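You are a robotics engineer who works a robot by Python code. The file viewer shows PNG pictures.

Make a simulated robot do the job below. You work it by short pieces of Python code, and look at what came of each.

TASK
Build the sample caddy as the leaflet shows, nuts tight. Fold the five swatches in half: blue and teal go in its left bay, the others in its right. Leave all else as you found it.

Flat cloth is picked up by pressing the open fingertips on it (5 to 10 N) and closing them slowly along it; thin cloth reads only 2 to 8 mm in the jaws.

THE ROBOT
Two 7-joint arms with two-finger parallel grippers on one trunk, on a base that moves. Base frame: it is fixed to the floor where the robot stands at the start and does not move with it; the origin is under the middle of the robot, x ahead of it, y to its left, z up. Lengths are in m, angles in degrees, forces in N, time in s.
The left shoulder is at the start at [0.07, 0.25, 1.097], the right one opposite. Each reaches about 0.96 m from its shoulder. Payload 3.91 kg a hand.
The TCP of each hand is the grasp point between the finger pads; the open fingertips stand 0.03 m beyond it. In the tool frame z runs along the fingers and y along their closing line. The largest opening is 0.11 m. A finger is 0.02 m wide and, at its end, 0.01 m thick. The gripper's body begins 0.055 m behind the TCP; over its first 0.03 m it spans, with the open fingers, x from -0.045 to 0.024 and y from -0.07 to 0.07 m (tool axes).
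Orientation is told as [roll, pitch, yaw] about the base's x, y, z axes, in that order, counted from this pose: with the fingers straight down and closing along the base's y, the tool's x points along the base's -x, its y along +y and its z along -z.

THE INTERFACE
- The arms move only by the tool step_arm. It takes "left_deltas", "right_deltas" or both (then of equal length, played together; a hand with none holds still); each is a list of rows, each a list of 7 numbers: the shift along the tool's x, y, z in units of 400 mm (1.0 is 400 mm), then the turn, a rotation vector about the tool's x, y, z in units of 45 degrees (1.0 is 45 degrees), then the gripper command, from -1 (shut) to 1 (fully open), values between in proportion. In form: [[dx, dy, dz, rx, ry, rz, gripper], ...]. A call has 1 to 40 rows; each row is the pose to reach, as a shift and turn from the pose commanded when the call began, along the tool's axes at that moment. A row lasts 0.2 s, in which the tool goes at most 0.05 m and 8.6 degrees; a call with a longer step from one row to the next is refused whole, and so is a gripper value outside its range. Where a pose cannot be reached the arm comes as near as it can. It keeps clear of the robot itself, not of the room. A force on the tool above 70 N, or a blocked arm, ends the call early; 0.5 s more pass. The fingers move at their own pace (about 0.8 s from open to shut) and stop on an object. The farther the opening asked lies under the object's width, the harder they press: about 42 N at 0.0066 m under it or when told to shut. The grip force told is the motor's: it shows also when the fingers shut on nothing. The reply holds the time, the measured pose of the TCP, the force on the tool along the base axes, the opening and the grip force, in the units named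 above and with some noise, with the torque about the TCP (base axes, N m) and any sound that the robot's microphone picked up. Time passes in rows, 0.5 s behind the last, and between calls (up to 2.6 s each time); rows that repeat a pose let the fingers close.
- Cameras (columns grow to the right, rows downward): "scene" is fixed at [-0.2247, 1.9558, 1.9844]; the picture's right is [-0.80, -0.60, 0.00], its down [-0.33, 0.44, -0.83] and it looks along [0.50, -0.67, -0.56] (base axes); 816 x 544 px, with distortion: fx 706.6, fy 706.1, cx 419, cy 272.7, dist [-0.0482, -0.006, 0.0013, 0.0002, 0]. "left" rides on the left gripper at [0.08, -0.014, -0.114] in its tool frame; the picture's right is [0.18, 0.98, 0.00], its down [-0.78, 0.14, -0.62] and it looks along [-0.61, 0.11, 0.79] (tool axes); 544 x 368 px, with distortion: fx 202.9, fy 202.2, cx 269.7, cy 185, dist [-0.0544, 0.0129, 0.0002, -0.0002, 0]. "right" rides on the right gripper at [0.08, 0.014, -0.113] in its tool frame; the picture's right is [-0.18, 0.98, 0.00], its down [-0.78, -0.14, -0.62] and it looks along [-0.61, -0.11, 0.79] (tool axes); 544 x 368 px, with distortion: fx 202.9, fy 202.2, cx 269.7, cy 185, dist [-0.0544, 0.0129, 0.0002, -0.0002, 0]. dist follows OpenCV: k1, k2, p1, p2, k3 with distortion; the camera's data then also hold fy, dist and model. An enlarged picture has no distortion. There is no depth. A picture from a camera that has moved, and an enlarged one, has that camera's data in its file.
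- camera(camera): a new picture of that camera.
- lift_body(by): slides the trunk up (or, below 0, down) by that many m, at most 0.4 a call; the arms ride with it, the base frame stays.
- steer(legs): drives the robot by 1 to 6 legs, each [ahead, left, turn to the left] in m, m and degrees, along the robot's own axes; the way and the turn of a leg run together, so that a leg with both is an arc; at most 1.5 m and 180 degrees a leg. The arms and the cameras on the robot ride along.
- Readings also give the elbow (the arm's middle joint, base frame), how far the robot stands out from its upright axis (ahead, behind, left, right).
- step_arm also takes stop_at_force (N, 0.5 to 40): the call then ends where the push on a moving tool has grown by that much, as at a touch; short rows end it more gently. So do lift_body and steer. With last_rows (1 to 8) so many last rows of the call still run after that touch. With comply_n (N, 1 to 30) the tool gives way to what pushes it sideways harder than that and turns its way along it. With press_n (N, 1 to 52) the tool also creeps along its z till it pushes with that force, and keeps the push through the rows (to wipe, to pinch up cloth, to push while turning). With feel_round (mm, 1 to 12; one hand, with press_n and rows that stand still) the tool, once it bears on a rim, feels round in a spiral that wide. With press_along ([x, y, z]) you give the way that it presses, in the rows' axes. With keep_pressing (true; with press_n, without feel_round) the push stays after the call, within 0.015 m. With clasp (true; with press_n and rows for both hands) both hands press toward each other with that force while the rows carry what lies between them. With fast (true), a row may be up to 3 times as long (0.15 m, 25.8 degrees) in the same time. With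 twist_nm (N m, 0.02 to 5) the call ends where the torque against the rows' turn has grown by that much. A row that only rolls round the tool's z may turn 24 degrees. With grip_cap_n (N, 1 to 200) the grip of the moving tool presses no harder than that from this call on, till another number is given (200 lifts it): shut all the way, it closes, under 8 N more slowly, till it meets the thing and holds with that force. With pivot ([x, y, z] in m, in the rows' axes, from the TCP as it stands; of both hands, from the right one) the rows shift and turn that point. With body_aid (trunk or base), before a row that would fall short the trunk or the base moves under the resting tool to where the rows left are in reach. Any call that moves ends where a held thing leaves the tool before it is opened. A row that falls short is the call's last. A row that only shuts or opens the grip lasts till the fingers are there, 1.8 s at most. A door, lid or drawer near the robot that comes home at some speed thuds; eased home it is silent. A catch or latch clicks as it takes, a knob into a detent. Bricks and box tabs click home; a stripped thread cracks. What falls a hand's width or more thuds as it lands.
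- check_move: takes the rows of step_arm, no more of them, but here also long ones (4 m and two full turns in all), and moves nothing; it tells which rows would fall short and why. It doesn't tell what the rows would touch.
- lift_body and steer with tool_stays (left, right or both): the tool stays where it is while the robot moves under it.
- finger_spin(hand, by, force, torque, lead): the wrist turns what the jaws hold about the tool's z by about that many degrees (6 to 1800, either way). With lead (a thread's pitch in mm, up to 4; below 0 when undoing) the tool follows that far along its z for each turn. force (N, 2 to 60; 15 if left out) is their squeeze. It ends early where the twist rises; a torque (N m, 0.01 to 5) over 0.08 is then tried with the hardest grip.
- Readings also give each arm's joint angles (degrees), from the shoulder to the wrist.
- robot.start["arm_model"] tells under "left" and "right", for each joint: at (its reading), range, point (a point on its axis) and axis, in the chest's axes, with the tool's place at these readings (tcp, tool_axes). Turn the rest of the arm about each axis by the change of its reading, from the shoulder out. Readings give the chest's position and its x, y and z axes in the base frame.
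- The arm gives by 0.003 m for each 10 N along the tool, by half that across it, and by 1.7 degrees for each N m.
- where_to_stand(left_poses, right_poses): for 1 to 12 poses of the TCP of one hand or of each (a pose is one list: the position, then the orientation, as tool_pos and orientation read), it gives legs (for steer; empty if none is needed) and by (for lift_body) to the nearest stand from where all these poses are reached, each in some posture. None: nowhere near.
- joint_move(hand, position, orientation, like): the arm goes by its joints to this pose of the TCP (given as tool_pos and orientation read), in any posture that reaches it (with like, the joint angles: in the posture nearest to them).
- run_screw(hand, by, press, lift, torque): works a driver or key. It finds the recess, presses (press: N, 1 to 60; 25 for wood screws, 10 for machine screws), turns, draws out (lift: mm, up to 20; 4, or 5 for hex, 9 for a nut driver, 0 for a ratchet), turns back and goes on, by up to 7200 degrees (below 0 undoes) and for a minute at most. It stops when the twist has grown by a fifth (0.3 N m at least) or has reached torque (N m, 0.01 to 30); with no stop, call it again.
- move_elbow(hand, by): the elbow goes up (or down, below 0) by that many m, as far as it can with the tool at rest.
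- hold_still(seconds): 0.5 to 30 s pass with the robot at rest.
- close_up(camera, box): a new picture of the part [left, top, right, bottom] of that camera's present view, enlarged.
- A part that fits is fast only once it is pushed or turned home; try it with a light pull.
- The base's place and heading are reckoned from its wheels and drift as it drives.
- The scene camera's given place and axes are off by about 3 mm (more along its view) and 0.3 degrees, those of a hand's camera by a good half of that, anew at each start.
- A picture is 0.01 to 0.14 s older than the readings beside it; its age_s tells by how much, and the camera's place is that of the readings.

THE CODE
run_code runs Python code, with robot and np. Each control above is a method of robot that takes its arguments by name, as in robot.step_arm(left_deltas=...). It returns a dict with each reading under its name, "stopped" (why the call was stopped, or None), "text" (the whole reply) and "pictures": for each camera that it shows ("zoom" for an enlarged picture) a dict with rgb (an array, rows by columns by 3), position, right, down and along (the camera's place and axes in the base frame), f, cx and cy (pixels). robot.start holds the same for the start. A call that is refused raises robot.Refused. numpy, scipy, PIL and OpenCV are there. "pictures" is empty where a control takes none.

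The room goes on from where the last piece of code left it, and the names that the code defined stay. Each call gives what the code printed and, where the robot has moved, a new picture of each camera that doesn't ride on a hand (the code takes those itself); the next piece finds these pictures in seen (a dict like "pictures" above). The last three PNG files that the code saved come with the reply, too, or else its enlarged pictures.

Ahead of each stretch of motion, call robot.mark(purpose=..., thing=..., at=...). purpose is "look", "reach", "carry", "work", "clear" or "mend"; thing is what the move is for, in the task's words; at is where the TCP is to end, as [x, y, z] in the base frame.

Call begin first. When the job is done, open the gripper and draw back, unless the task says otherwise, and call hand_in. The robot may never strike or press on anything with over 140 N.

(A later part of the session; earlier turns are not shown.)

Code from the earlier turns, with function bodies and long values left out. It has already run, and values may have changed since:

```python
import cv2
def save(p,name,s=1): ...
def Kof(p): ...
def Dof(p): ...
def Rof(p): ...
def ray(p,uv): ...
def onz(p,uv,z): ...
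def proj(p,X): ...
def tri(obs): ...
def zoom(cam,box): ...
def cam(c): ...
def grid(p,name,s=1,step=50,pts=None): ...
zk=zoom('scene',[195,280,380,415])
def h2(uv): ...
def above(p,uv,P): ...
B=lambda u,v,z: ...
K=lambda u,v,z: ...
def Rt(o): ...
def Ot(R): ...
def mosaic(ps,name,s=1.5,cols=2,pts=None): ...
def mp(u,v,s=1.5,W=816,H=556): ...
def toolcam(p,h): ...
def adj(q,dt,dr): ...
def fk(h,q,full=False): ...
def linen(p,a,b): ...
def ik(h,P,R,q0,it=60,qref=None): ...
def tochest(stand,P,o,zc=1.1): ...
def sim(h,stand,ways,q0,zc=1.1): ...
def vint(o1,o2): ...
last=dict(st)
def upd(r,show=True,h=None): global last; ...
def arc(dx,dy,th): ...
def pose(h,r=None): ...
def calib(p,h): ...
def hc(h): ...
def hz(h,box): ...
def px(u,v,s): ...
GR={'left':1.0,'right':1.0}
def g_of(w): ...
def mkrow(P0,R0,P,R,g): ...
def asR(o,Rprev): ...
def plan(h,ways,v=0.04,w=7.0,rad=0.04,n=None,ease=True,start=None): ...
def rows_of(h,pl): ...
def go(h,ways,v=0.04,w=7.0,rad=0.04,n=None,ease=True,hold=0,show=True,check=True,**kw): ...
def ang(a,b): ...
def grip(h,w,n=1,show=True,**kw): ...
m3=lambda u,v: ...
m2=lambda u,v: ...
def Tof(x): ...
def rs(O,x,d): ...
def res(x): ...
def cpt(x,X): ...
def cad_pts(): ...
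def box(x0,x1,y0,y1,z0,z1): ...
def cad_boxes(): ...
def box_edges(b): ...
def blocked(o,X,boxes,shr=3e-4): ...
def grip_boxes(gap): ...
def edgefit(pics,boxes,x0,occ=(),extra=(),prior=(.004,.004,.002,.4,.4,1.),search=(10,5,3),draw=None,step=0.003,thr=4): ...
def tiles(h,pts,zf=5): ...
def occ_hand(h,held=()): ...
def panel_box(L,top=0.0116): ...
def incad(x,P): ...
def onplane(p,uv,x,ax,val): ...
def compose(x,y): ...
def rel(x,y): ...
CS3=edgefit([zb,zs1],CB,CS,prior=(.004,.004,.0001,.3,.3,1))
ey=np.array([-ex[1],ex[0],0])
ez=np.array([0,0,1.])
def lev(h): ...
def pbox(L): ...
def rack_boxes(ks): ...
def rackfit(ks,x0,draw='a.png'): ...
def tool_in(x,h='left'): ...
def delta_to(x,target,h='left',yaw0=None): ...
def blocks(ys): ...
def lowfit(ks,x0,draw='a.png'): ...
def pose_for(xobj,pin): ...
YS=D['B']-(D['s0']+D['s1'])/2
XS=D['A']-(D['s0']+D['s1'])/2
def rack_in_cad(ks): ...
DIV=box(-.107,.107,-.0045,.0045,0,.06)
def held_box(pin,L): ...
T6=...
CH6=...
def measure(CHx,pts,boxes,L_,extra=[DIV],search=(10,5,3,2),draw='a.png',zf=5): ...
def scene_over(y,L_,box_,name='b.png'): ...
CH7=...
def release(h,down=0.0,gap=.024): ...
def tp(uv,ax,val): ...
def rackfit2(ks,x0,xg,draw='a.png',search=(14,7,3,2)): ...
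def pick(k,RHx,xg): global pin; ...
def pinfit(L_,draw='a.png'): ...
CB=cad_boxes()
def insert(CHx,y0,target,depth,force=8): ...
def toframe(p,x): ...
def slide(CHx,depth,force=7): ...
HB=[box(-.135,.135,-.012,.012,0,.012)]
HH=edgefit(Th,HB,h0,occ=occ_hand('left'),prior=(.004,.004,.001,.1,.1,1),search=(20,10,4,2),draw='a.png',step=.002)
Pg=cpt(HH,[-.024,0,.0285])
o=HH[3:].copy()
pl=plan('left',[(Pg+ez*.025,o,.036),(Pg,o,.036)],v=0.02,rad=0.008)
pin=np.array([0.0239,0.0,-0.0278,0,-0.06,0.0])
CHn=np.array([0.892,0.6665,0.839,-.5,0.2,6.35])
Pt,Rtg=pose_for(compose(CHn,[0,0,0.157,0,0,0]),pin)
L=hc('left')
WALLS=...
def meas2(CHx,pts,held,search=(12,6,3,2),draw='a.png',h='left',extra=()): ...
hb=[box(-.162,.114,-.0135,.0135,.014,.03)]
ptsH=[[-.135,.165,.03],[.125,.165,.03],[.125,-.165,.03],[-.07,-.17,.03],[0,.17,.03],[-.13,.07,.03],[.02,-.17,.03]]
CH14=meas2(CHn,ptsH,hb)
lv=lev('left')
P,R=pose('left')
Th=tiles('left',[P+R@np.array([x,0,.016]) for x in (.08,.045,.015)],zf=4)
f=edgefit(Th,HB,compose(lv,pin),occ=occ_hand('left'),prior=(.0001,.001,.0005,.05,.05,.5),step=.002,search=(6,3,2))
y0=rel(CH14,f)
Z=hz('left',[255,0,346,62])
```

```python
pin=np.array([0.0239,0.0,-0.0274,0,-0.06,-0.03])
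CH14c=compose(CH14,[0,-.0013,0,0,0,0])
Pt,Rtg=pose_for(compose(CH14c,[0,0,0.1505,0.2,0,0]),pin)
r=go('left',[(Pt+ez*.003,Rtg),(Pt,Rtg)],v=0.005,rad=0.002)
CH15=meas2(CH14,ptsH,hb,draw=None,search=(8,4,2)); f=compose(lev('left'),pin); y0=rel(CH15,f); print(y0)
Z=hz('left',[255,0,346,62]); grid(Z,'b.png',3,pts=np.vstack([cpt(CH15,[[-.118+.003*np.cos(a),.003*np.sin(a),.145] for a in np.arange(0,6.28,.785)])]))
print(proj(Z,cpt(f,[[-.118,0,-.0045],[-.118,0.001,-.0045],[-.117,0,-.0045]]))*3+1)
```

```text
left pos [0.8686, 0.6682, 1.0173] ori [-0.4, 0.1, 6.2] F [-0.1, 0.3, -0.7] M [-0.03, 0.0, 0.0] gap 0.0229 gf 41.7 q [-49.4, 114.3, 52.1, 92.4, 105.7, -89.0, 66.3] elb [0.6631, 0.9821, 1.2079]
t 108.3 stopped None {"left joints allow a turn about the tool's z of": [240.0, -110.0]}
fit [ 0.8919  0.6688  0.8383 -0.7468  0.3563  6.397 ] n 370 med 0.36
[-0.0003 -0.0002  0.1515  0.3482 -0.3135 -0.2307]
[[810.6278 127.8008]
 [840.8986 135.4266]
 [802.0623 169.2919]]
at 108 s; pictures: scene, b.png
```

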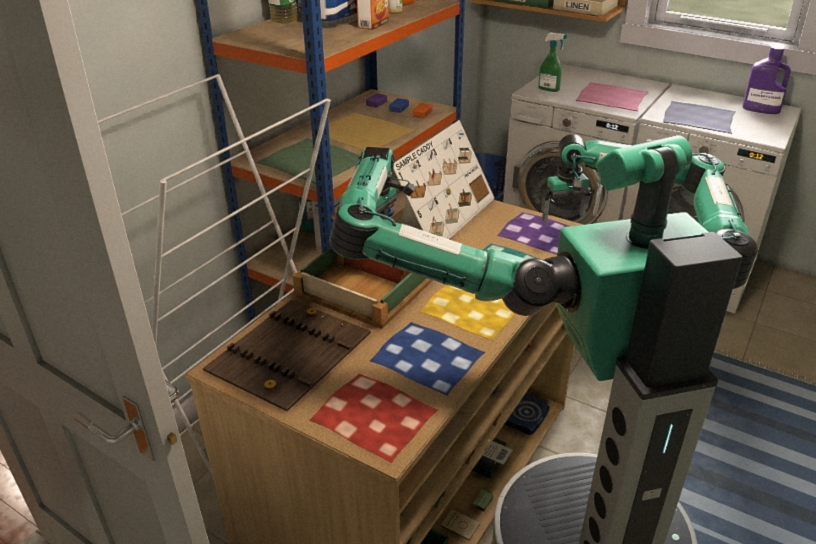

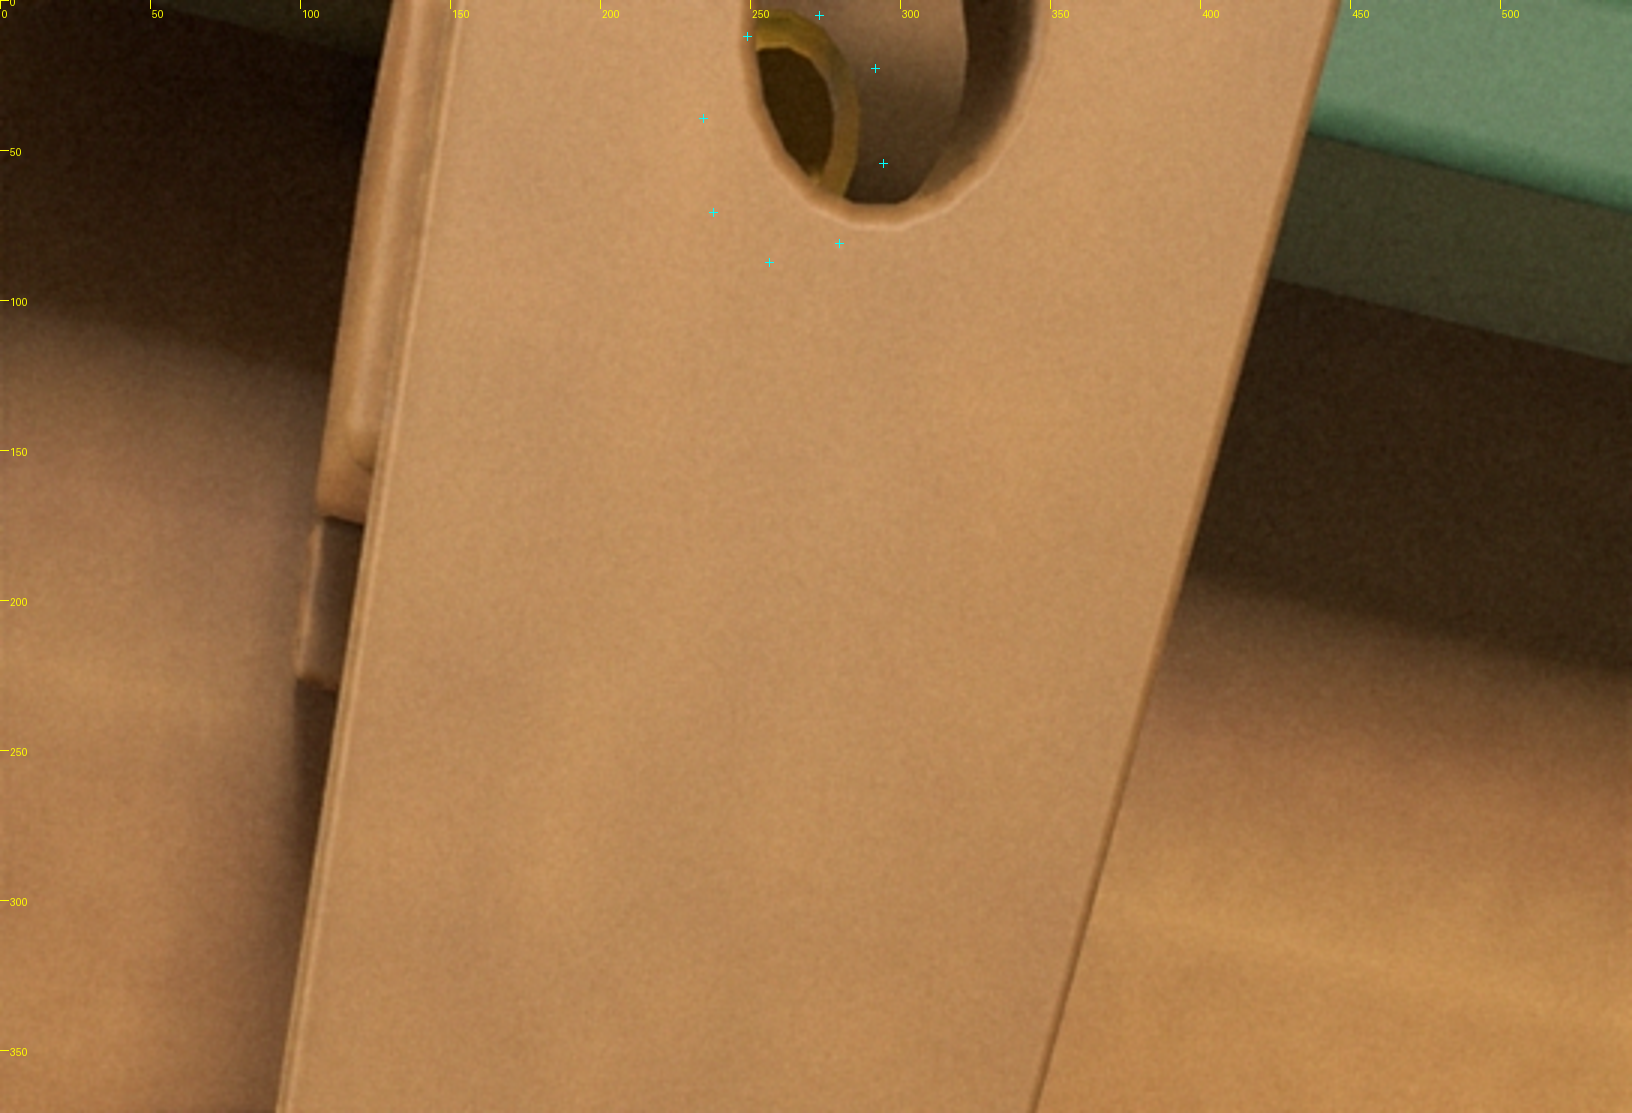

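```python
robot.mark(purpose='work',thing='handle bar (lower onto the studs)',at=(pose('left')[0]-ez*.031).tolist())
yy=y0.copy(); yy[0]=-.0006; yy[1]=.0010
M0=np.array(last['left_moment']);F0=np.array(last['left_contact_force'])
r=insert(CH15,yy,(0,0,-0.03),0.0125,force=3)
dM=np.array(last['left_moment'])-M0; dF=np.array(last['left_contact_force'])-F0; print(dM,dF)
if not r['stopped'] and np.abs(dM).max()<.1 and abs(dF[2])<1.2: r=slide(CH15,.026,force=6)
Z=hz('left',[255,0,346,62]); grid(Z,'b.png',1.5)
```

```text
left pos [0.8696, 0.6669, 1.0041] ori [-0.4, 0.1, 6.2] F [0.1, 0.2, -0.6] M [-0.03, 0.02, 0.01] gap 0.0229 gf 41.9 q [-50.3, 114.2, 51.5, 92.8, 105.3, -87.4, 66.5] elb [0.665, 0.982, 1.205]
t 109.9 stopped None {"left joints allow a turn about the tool's z of": [240.0, -110.0]}
part z now [ 0.0006 -0.0014  0.1383  0.3482 -0.3135 -0.2307]
[0.   0.02 0.01] [ 0.2 -0.1  0.1]
left pos [0.8701, 0.6664, 0.9871] ori [-0.5, 0.1, 6.3] F [0.7, -0.5, 0.9] M [0.01, 0.12, 0.03] gap 0.0229 gf 41.8 q [-49.2, 114.9, 47.4, 93.2, 105.9, -84.2, 66.3] elb [0.6639, 0.9799, 1.2081]
t 111.6 stopped stopped in row 6 (left hand): the force on the tool changed by as much as was asked; the commanded pose now lies on the row's line, as far along as the tool got {"left joints allow a turn about the tool's z of": [240.0, -130.0], 'stopped in row 6 (left hand)': "the force on the tool changed by as much as was asked; the commanded pose now lies on the row's line, as far along as the tool got"}
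part now [ 0.0012 -0.0018  0.1213  0.2475 -0.3149 -0.1306]
at 112 s; pictures: scene, b.png
```

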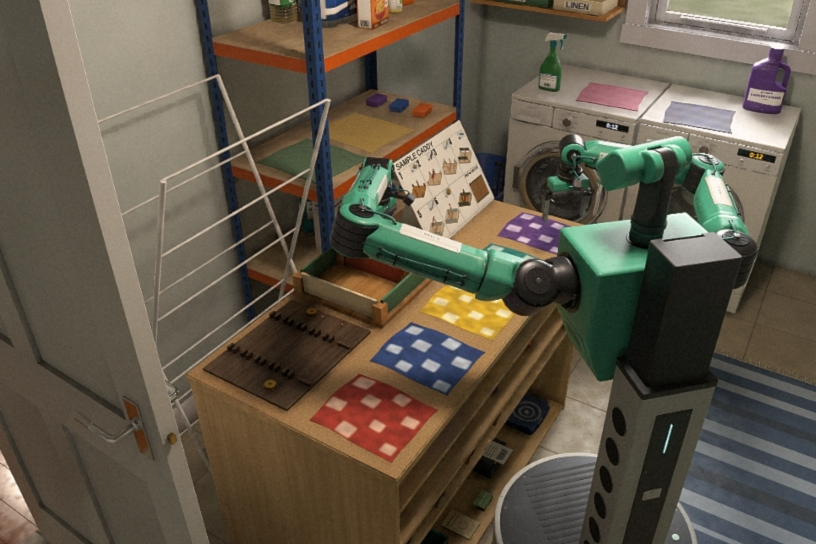

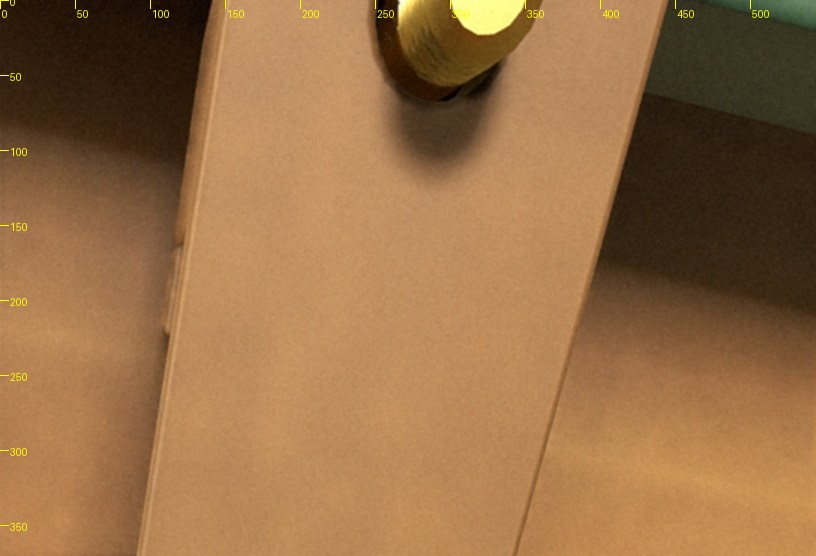

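```python
robot.mark(purpose='clear',thing='handle bar',at=[0.87,0.667,1.03])
release('left',0,.042)
n2=onplane(zk,m2(1014,246),CS3,2,.002); n1=onplane(zk,m2(679,829),CS3,2,.002); print(n1,n2)
Ph=cpt(CH7,n2)+ez*.085; print(Ph)
robot.mark(purpose='reach',thing='first nut',at=(Ph-ez*.066).tolist())
P,R=pose('left')
r=go('left',[(P+ez*.035,R),((Ph[0],Ph[1]-.03,0.99),CH7[3:]),(Ph,CH7[3:],.044)],v=0.04,w=8,rad=0.02)
Z=tiles('left',[cpt(CH7,n2)],zf=5)[0]; grid(Z,'a.png',2.5)
zs1=zoom('scene',[310,205,446,296]); grid(zs1,'b.png',2)
```

```text
left pos [0.8701, 0.6669, 0.9868] ori [-0.5, 0.2, 6.3] F [0.2, 0.1, 0.1] M [0.0, 0.02, 0.0] gap 0.0418 gf 0.0 q [-49.2, 114.8, 47.4, 93.2, 105.9, -84.2, 66.2] elb [0.6639, 0.9799, 1.2081]
t 112.1 stopped None {'left_mean force': [0.43, -0.12, 0.3], 'right_mean force': [-0.07, 0.13, 0.07], "left joints allow a turn about the tool's z of": [240.0, -130.0]}
[-0.0531  0.5152  0.002 ] [0.0427 0.2369 0.002 ]
[0.9109 0.9102 0.9247]
left pos [0.9095, 0.9101, 0.9245] ori [-0.7, -0.6, 6.9] F [0.4, 0.1, -0.3] M [-0.01, 0.05, 0.01] gap 0.0448 gf 0.1 q [-34.5, 87.2, 39.7, 86.5, 87.4, -93.9, 40.4] elb [0.584, 1.1001, 1.0862]
t 114.7 stopped None {"left joints allow a turn about the tool's z of": [210.0, -130.0]}
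at 115 s; pictures: scene, a.png, b.png
```

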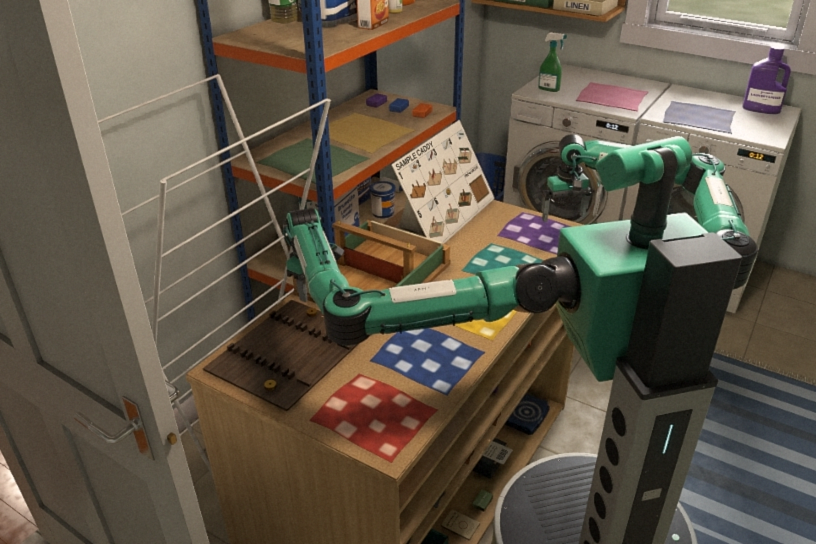

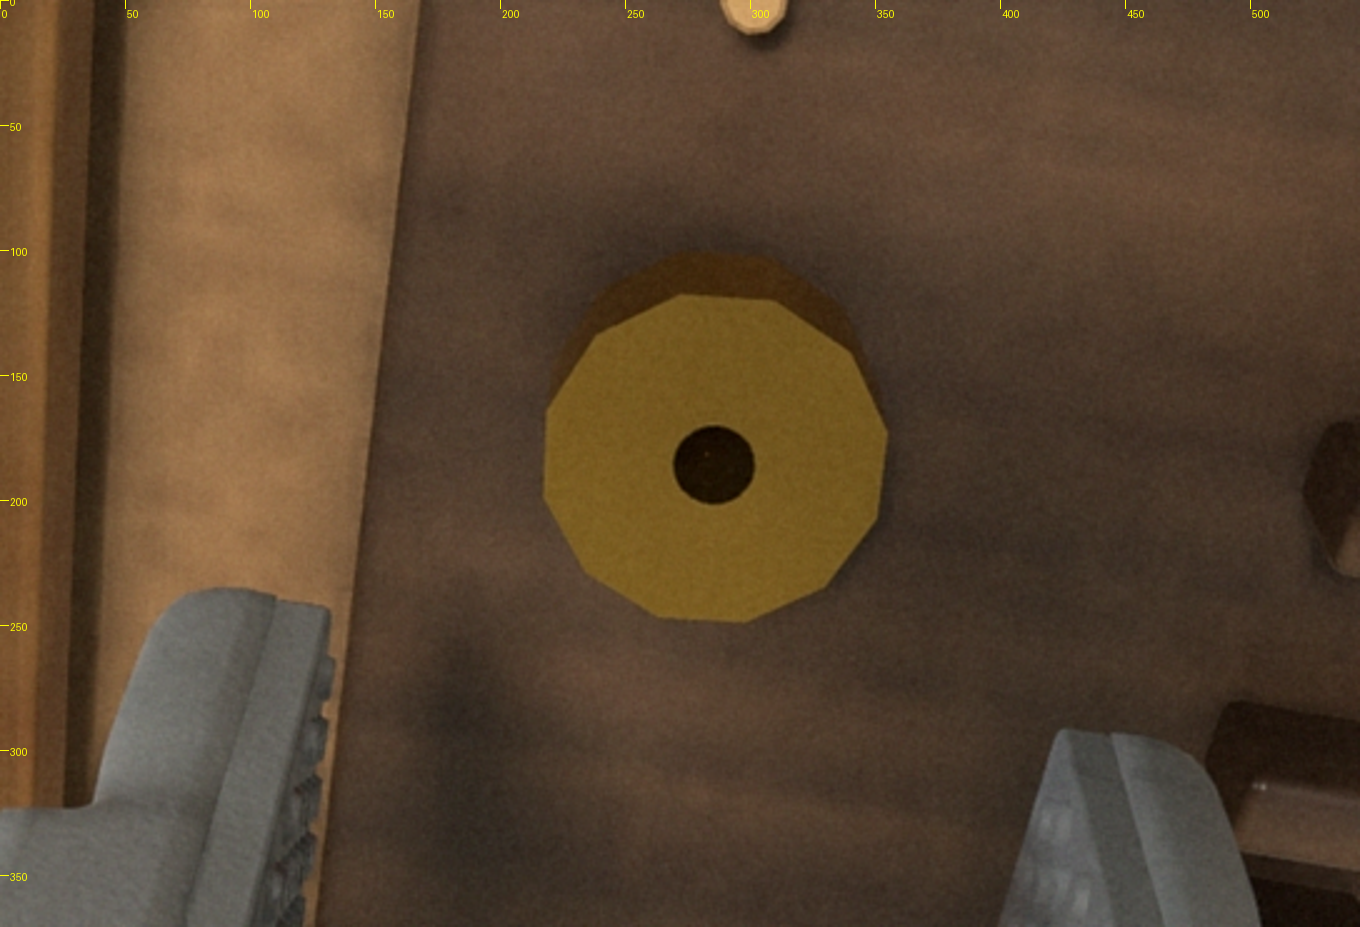

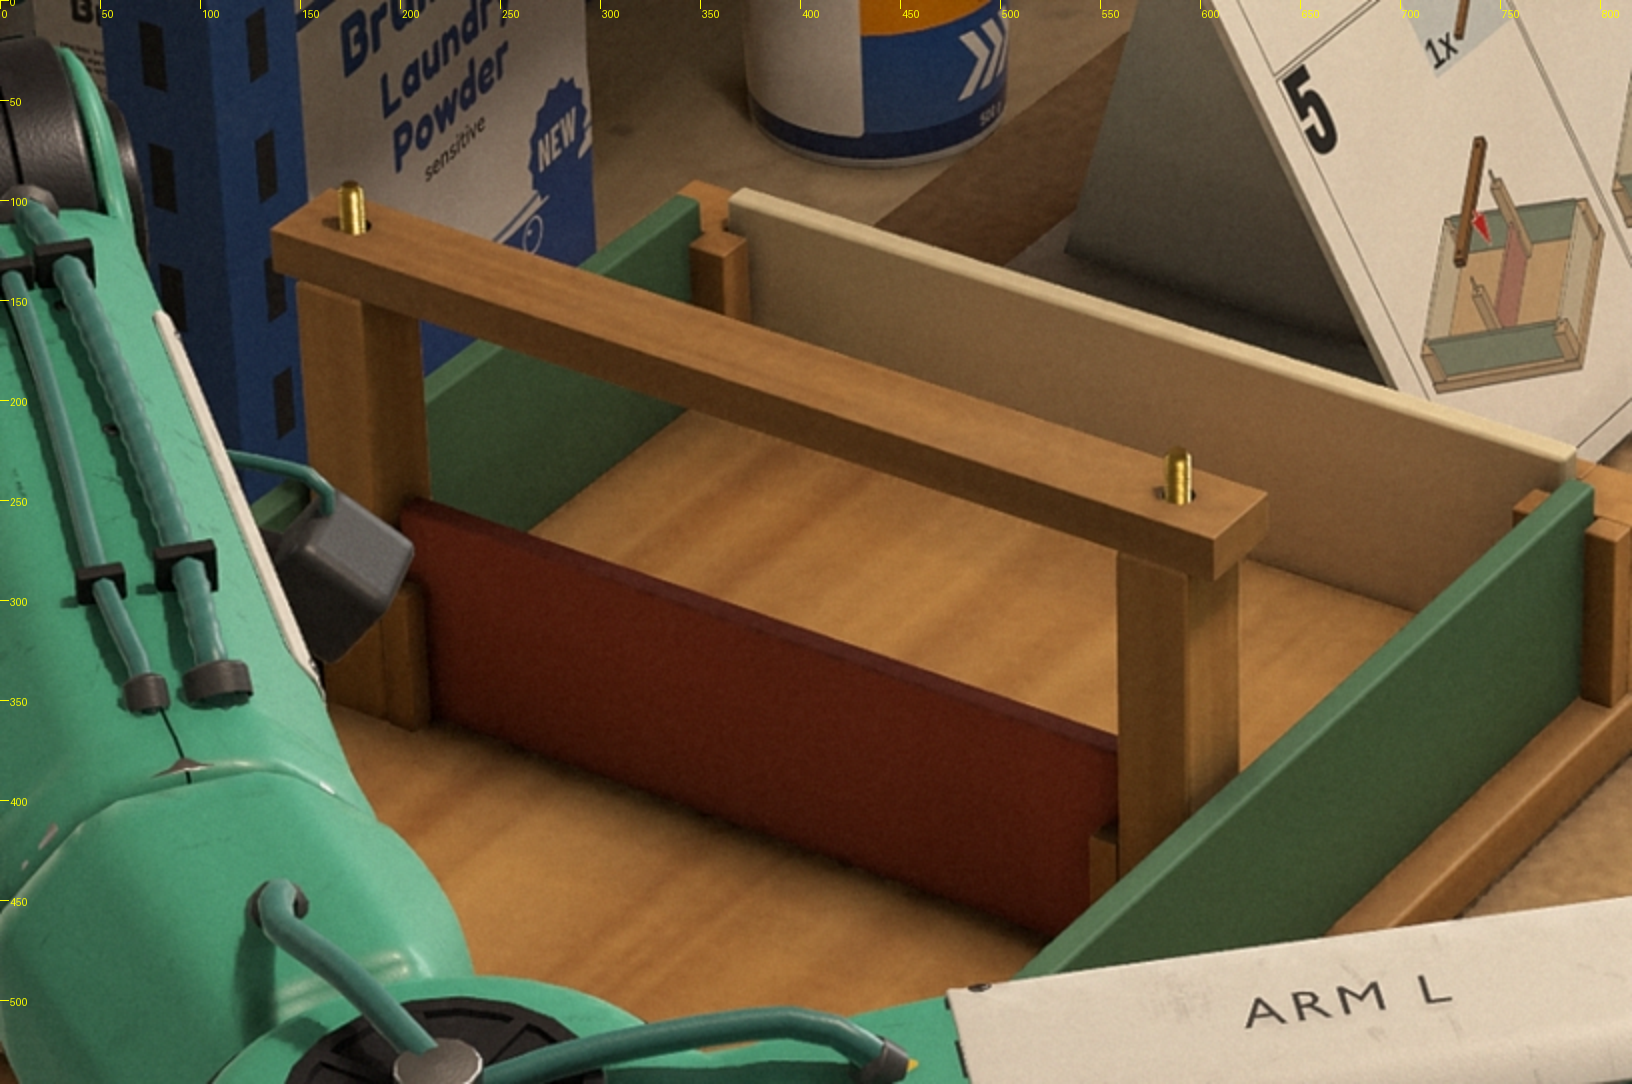

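```python
zn=zoom('scene',[205,340,341,431]); grid(zn,'a.png',2)
vs=[(680,294),(776,300),(851,353),(888,433),(877,519),(825,588),(746,623),(657,616),(586,573),(543,496),(546,410),(596,335)]
CHq=meas2(CH7,[[0,.18,.0],[.1,.17,.03],[0,0,.03],[-.05,0,.12]],[],draw=None,search=(10,5,2))
for zz in (0.0,.002,.004):
    V=np.array([onplane(Z,px(*q,2.5),CHq,2,zz) for q in vs]); c_=V.mean(0); print(zz,c_,np.linalg.norm(V-c_,axis=1).mean()*2,ang(V[10],V[9]),ang(V[3],V[4]))
    print(' bottom',onplane(Z,px(725,253,2.5),CHq,0,(V[0,0]+V[1,0])/2))
```

```text
fit [ 0.8983  0.669   0.838  -0.4827 -0.2801  6.5642] n 37 med 0.2
0.0 [0.0401 0.2405 0.    ] 0.02919066145328424 6.734020656488985 6.465175947960294
 bottom [ 0.0261  0.2387 -0.0105]
0.002 [0.0392 0.2403 0.002 ] 0.028896510445330866 6.734020656488922 6.465175947960682
 bottom [ 0.0254  0.2385 -0.0084]
0.004 [0.0384 0.2401 0.004 ] 0.028602359437377507 6.734020656489074 6.465175947960663
 bottom [ 0.0247  0.2384 -0.0062]
at 115 s; pictures: a.png
```

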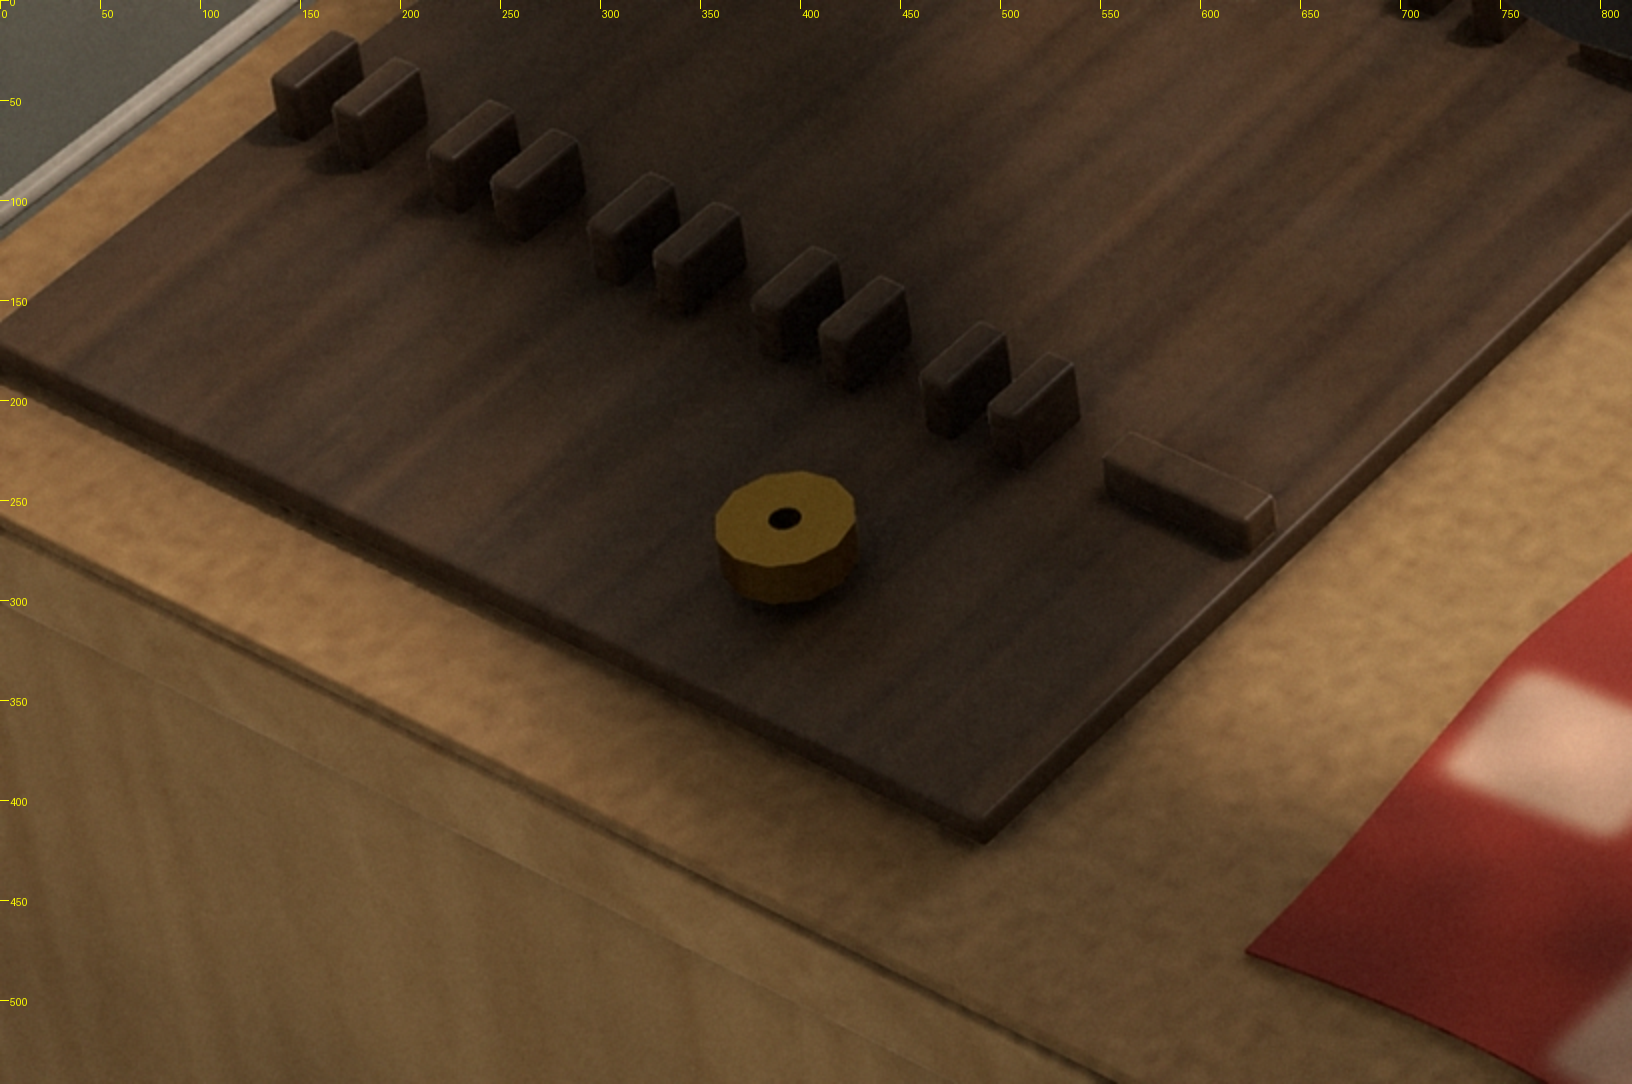

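```python
b=onplane(zn,m2(776,604),CS3,2,-.010); o_,d_=ray(zn,m2(773,567)); t_=above(zn,m2(773,567),cpt(CS3,b)); print('height',t_[2]-cpt(CS3,b)[2])
vs1=[(802,471),(836,478),(854,494),(857,517),(840,541),(808,561),(771,567),(738,561),(717,540),(715,515),(734,491),(766,475)]
V=np.array([onplane(zn,m2(*q),CS3,2,0.0) for q in vs1]); n1=V.mean(0); print(n1,np.linalg.norm(V-n1,axis=1).mean()*2,[round(ang(V[i],V[i+1])%30,1) for i in range(11)])
```

```text
height 0.009851243423191436
[-0.0519  0.5135  0.    ] 0.028357333103364274 [np.float64(15.5), np.float64(14.6), np.float64(15.8), np.float64(13.7), np.float64(18.4), np.float64(15.3), np.float64(17.4), np.float64(12.5), np.float64(14.7), np.float64(11.5), np.float64(11.6)]
at 115 s; pictures: none, as the robot has not moved
```

```python
V=np.array([onplane(Z,px(*q,2.5),CHq,2,.0014) for q in vs]); Nt=cpt(CHq,V.mean(0)); Zh=Z; vh=vs
Pg=Nt+ez*.0235; print(Pg)
r=go('left',[(Pg+ez*.025,[-.6,-.3,13.2],.040),(Pg,[-.6,-.3,13.2],.040)],v=0.02,rad=0.008)
Z=tiles('left',[Nt],zf=5)[0]; grid(Z,'a.png',2.5)
```

```text
[0.91   0.9122 0.8611]
left pos [0.9096, 0.9114, 0.8606] ori [-0.6, -0.3, 13.0] F [0.0, -0.1, -0.4] M [0.02, -0.01, -0.01] gap 0.0418 gf 0.0 q [-37.8, 87.6, 33.1, 85.7, 88.6, -84.3, 46.2] elb [0.5851, 1.099, 1.085]
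t 116.2 stopped None {"left joints allow a turn about the tool's z of": [210.0, -120.0]}
at 116 s; pictures: scene, a.png
```

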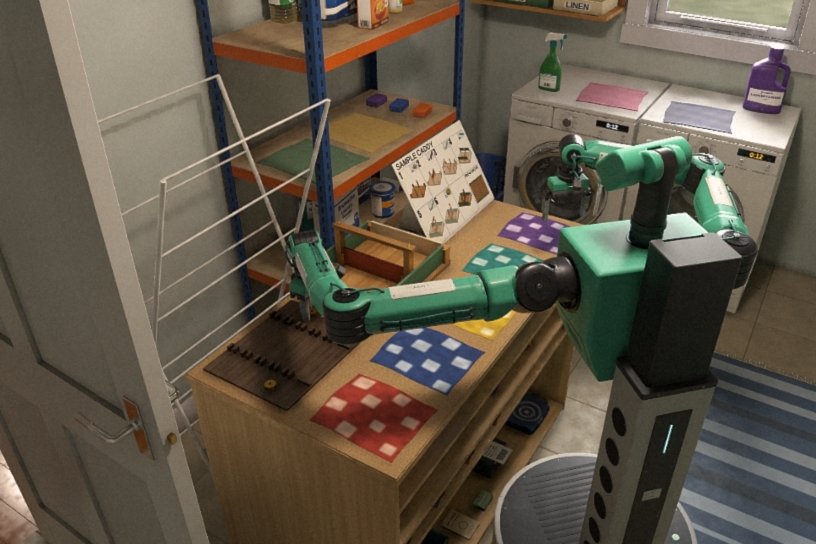

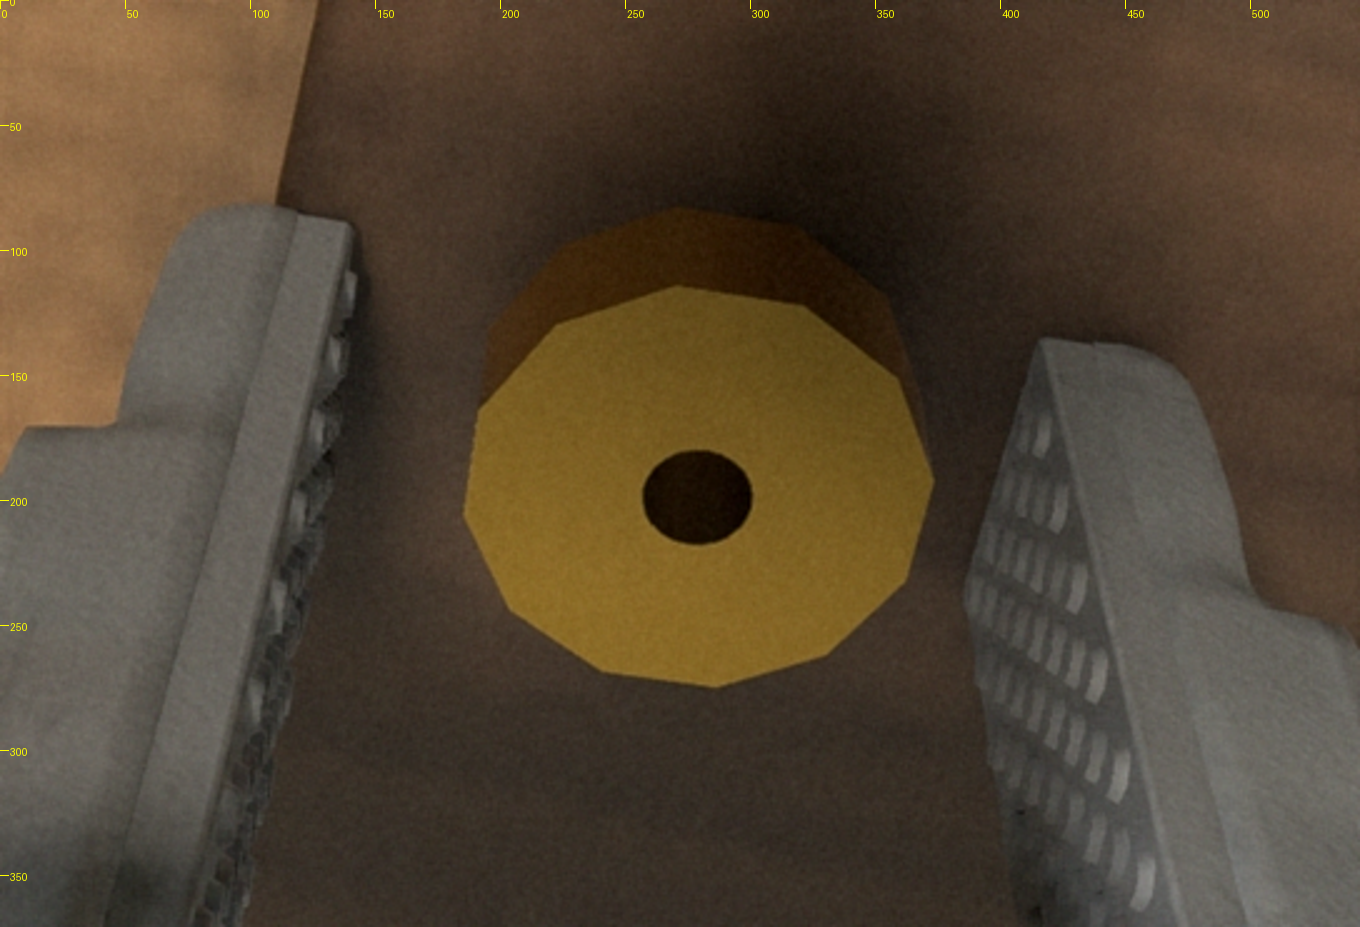

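```python
vl=[(678,285),(806,306),(899,379),(934,481),(907,581),(827,656),(716,688),(601,671),(510,610),(464,515),(478,410),(557,324)]
def nut_in_tool(p,vs_,s,Dn):
    q=toolcam(p,'left')
    def at(z):
        V=np.array([(lambda o,d:o+d*(z-o[2])/d[2])(*ray(q,px(*v,s))) for v in vs_]); c=V.mean(0); return c,np.linalg.norm(V-c,axis=1).mean()*2
    c,d=at(.02); z=q['position'][2]+(.02-q['position'][2])*Dn/d; return at(z)[0]
X=np.array([tri([(Zh,px(*a,2.5)),(Z,px(*b,2.5))])[0] for a,b in zip(vh,vl)]); c=X.mean(0); P,R=pose('left'); print('tri',R.T@(c-P),np.linalg.norm(X-c,axis=1).mean()*2)
for Dn in (.028,.0285,.029): print(Dn,nut_in_tool(Z,vl,2.5,Dn))
```

```text
tri [0.003  0.0008 0.0147] 0.027933139837884407
0.028 [0.002  0.0012 0.0166]
0.0285 [0.0006 0.0014 0.0188]
0.029 [-0.0008  0.0017  0.0211]
at 116 s; pictures: none, as the robot has not moved
```

```python
def size_z(p,vs_,s,Dn):
    V=np.array([onz(p,px(*v,s),.84) for v in vs_]); c=V.mean(0); d=np.linalg.norm(V-c,axis=1).mean()*2
    o=np.array(p['position']); return o+(c-o)*Dn/d
for Dn in (.028,.0285,.029,.0295): print(Dn,size_z(Zh,vh,2.5,Dn),size_z(Z,vl,2.5,Dn))
for Dn in (.028,.029):
    c=size_z(Z,vl,2.5,Dn); a=onz(Z,px(678,285,2.5),c[2]); print('height',a[2]-above(Z,px(682,207,2.5),a)[2])
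```

```text
0.028 [0.9073 0.9114 0.8444] [0.9075 0.9119 0.8441]
0.0285 [0.9086 0.9118 0.841 ] [0.9088 0.9125 0.8419]
0.029 [0.91   0.9122 0.8376] [0.9101 0.913  0.8396]
0.0295 [0.9114 0.9126 0.8342] [0.9114 0.9136 0.8373]
height 0.009908411090995717
height 0.010262282915673993
at 116 s; pictures: none, as the robot has not moved
```

```python
print(tri([(toframe(zk,CS3),m2(1014,246)),(toframe(T6[3],CH6),mp(963,828))]))
print('peg',tri([(toframe(zk,CS3),m2(1104,290)),(toframe(T6[3],CH6),mp(992,647))]))
zn=zoom('scene',[250,265,386,356]); grid(zn,'a.png',2)
```

```text
(array([ 0.4292, -0.1608, -0.3681]), [0.0382, 0.0382])
peg (array([ 0.357 , -0.1529, -0.3872]), [0.0136, 0.0136])
at 116 s; pictures: a.png
```

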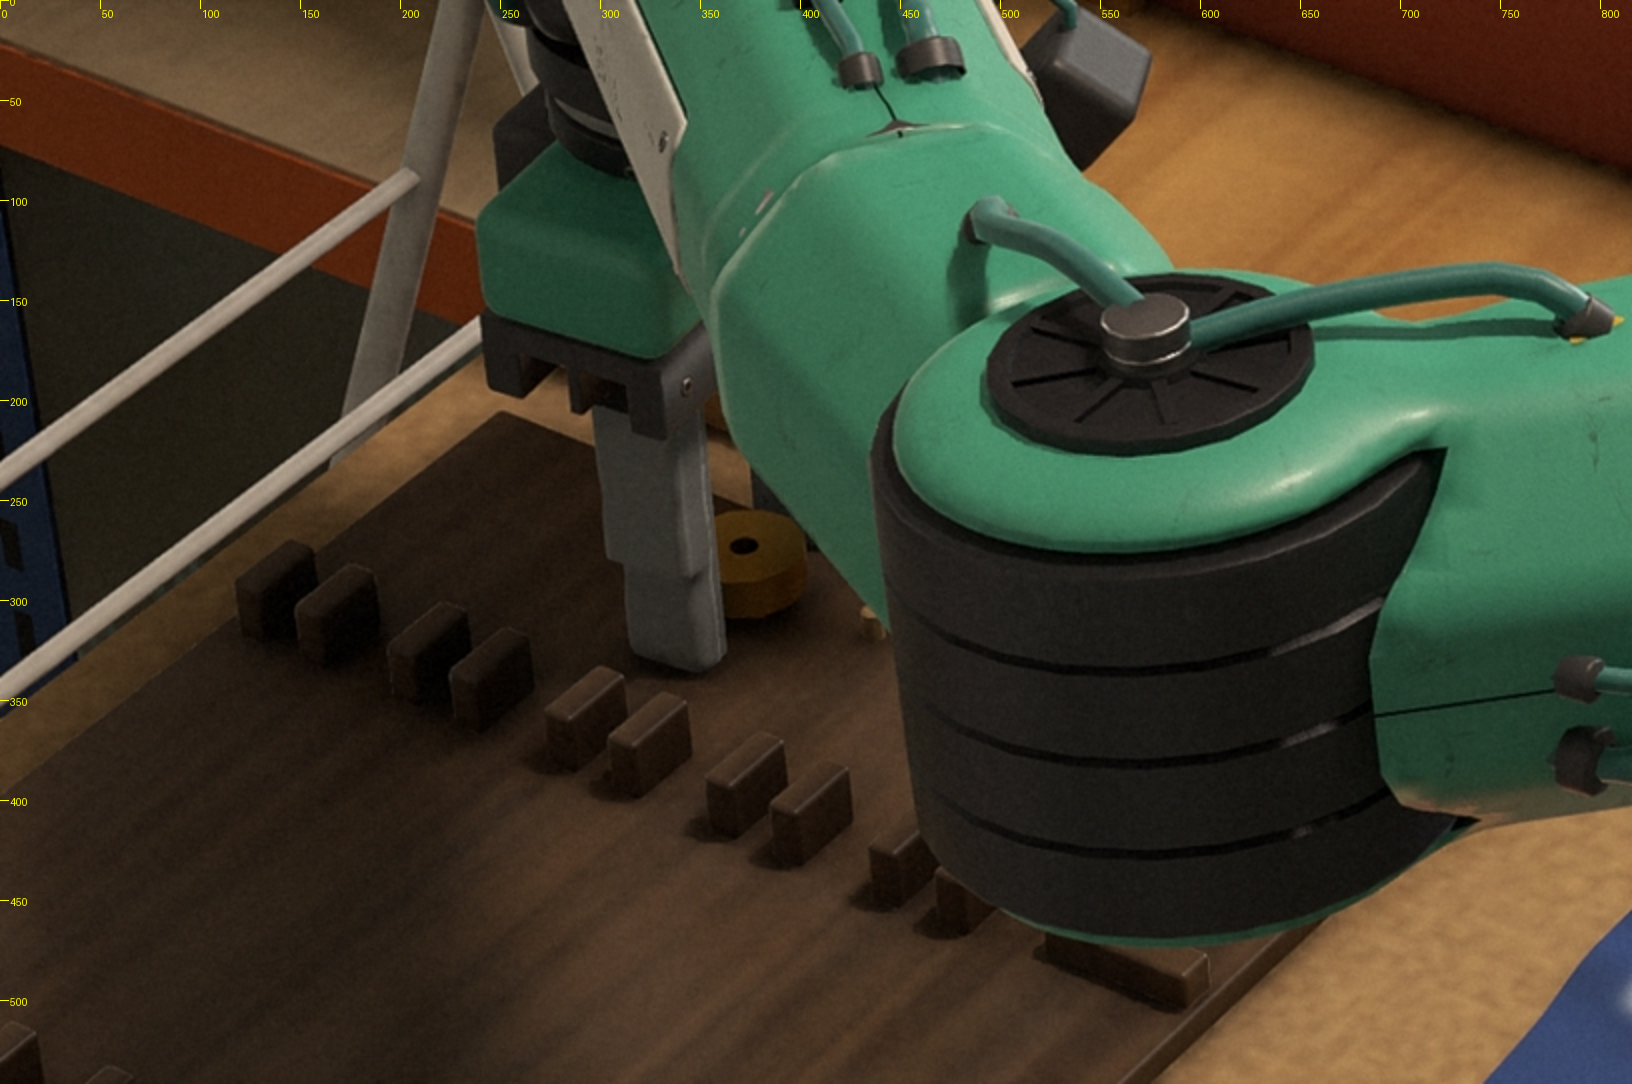

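```python
def nutpx(p):
    im=cv2.GaussianBlur(p['rgb'].astype(np.float32),(0,0),1.0); r_,g_,b_=im[...,0],im[...,1],im[...,2]
    m=((g_/(r_+1)>.69)&(b_/(r_+1)<.42)&(r_>45)).astype(np.uint8); m=cv2.morphologyEx(m,cv2.MORPH_OPEN,np.ones((3,3)))
    cs,_=cv2.findContours(m,cv2.RETR_EXTERNAL,cv2.CHAIN_APPROX_NONE); c=max(cs,key=cv2.contourArea); return cv2.convexHull(c)[:,0,:].astype(float)
def nut_tool(p):
    q=toolcam(p,'left'); hull=nutpx(p); V=np.array([(lambda o,d:o+d*(.02-o[2])/d[2])(*ray(q,v)) for v in hull])
    M=cv2.moments((V[:,:2]*1000).astype(np.float32)); c=np.array([M['m10']/M['m00']/1000,M['m01']/M['m00']/1000,.02])
    per=cv2.arcLength((V[:,:2]*1000).astype(np.float32),True); Dn=np.sqrt((M['m00']+per*.5*(.15/p['f']*1000))/3)*2/1000
    return q['position']+(c-q['position'])*.028/Dn
c=nut_tool(Z); print('auto',c)
P,R=pose('left'); Pg=P+R@np.array([.002,.0012,.0166-.022])
pl=[(Pg,R,g_of(.038)),(Pg,R,g_of(.034)),(Pg,R,-1.)]
r=upd(robot.step_arm(left_deltas=rows_of('left',pl)),h='left'); GR['left']=-1
Z=tiles('left',[Pg-ez*.022],zf=5)[0]; grid(Z,'a.png',2.5); print(nut_tool(Z))
```

```text
auto [0.0028 0.001  0.0152]
left pos [0.9078, 0.9123, 0.8662] ori [-0.7, -0.1, 13.0] F [0.3, 0.0, -0.1] M [0.0, 0.04, 0.0] gap 0.025 gf 42.4 q [-37.1, 86.9, 33.9, 86.2, 88.0, -85.9, 46.2] elb [0.5831, 1.101, 1.0819]
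t 117.2 stopped None {'left_mean force': [0.14, 0.07, 0.01], 'right_mean force': [0.12, 0.16, 0.03], "left joints allow a turn about the tool's z of": [210.0, -120.0]}
[ 0.0018 -0.0002  0.0204]
at 117 s; pictures: scene, a.png
```

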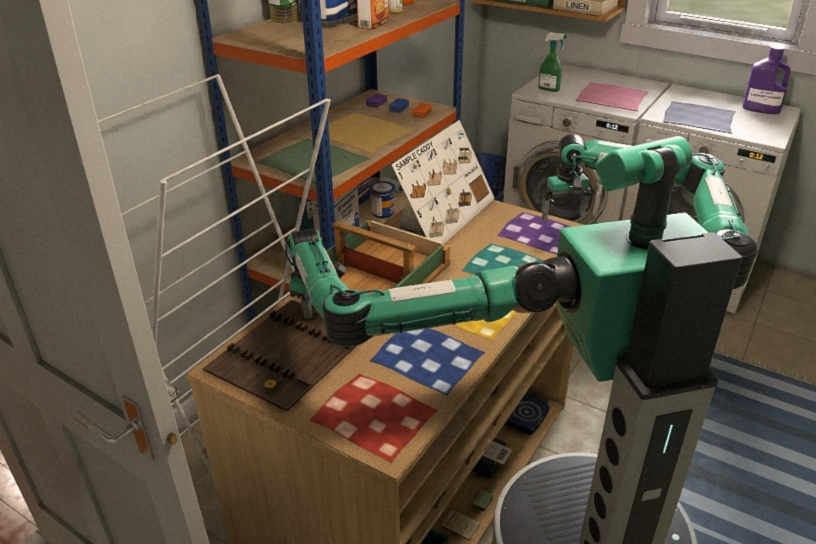

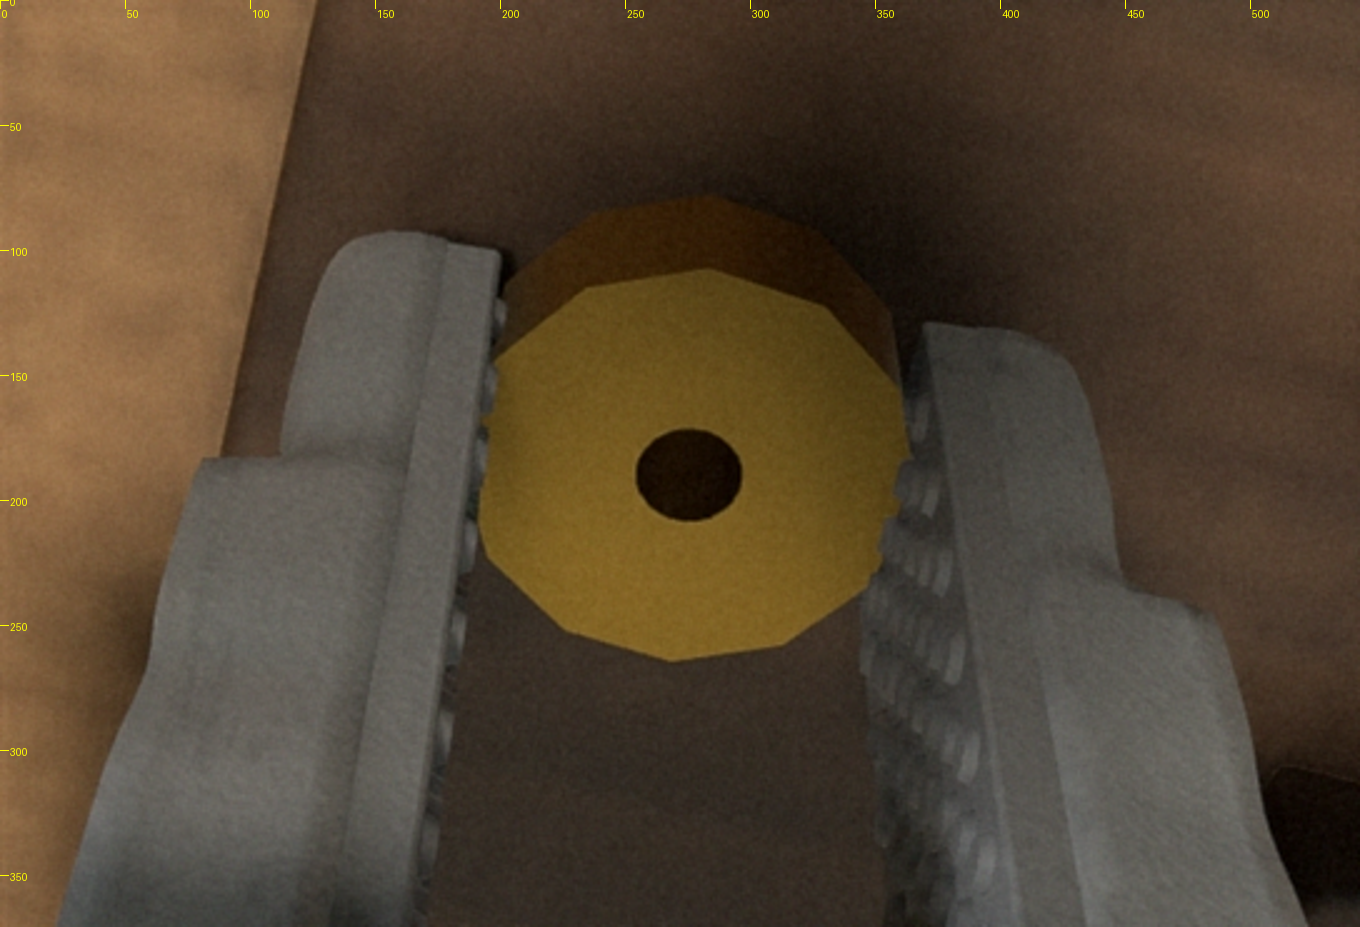

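```python
def tool_pt(p,uv,z):
    o,d=ray(toolcam(p,'left'),uv); return o+d*(z-o[2])/d[2]
NT=tool_pt(Z,px(689,475,2.5),.0218); print(NT)
CHn=np.array([0.892,0.6655,0.839,-.6,0.3,6.4])
Sf=cpt(CHn,[.118,0,.146]); Ph=Sf+ez*(.032+.034); print(Ph)
robot.mark(purpose='carry',thing='first nut',at=(Sf+ez*.03).tolist())
P,R=pose('left')
r=go('left',[(P+ez*.10,R),((0.985,0.75,1.055),CHn[3:]),(Ph,CHn[3:])],v=0.035,w=8,rad=0.03)
Z=tiles('left',[Sf+ez*.01],zf=4)[0]; grid(Z,'a.png',3)
```

```text
[0.0008 0.0001 0.0218]
[1.0099 0.6803 1.0504]
left pos [1.0094, 0.6798, 1.05] ori [-0.6, 0.2, 6.2] F [-0.1, 0.1, -0.6] M [-0.01, -0.02, 0.0] gap 0.025 gf 41.8 q [-56.9, 129.1, 48.7, 55.1, 115.1, -89.8, 41.9] elb [0.693, 0.8849, 1.2341]
t 120.4 stopped None {"left joints allow a turn about the tool's z of": [210.0, -130.0]}
at 120 s; pictures: scene, a.png
```

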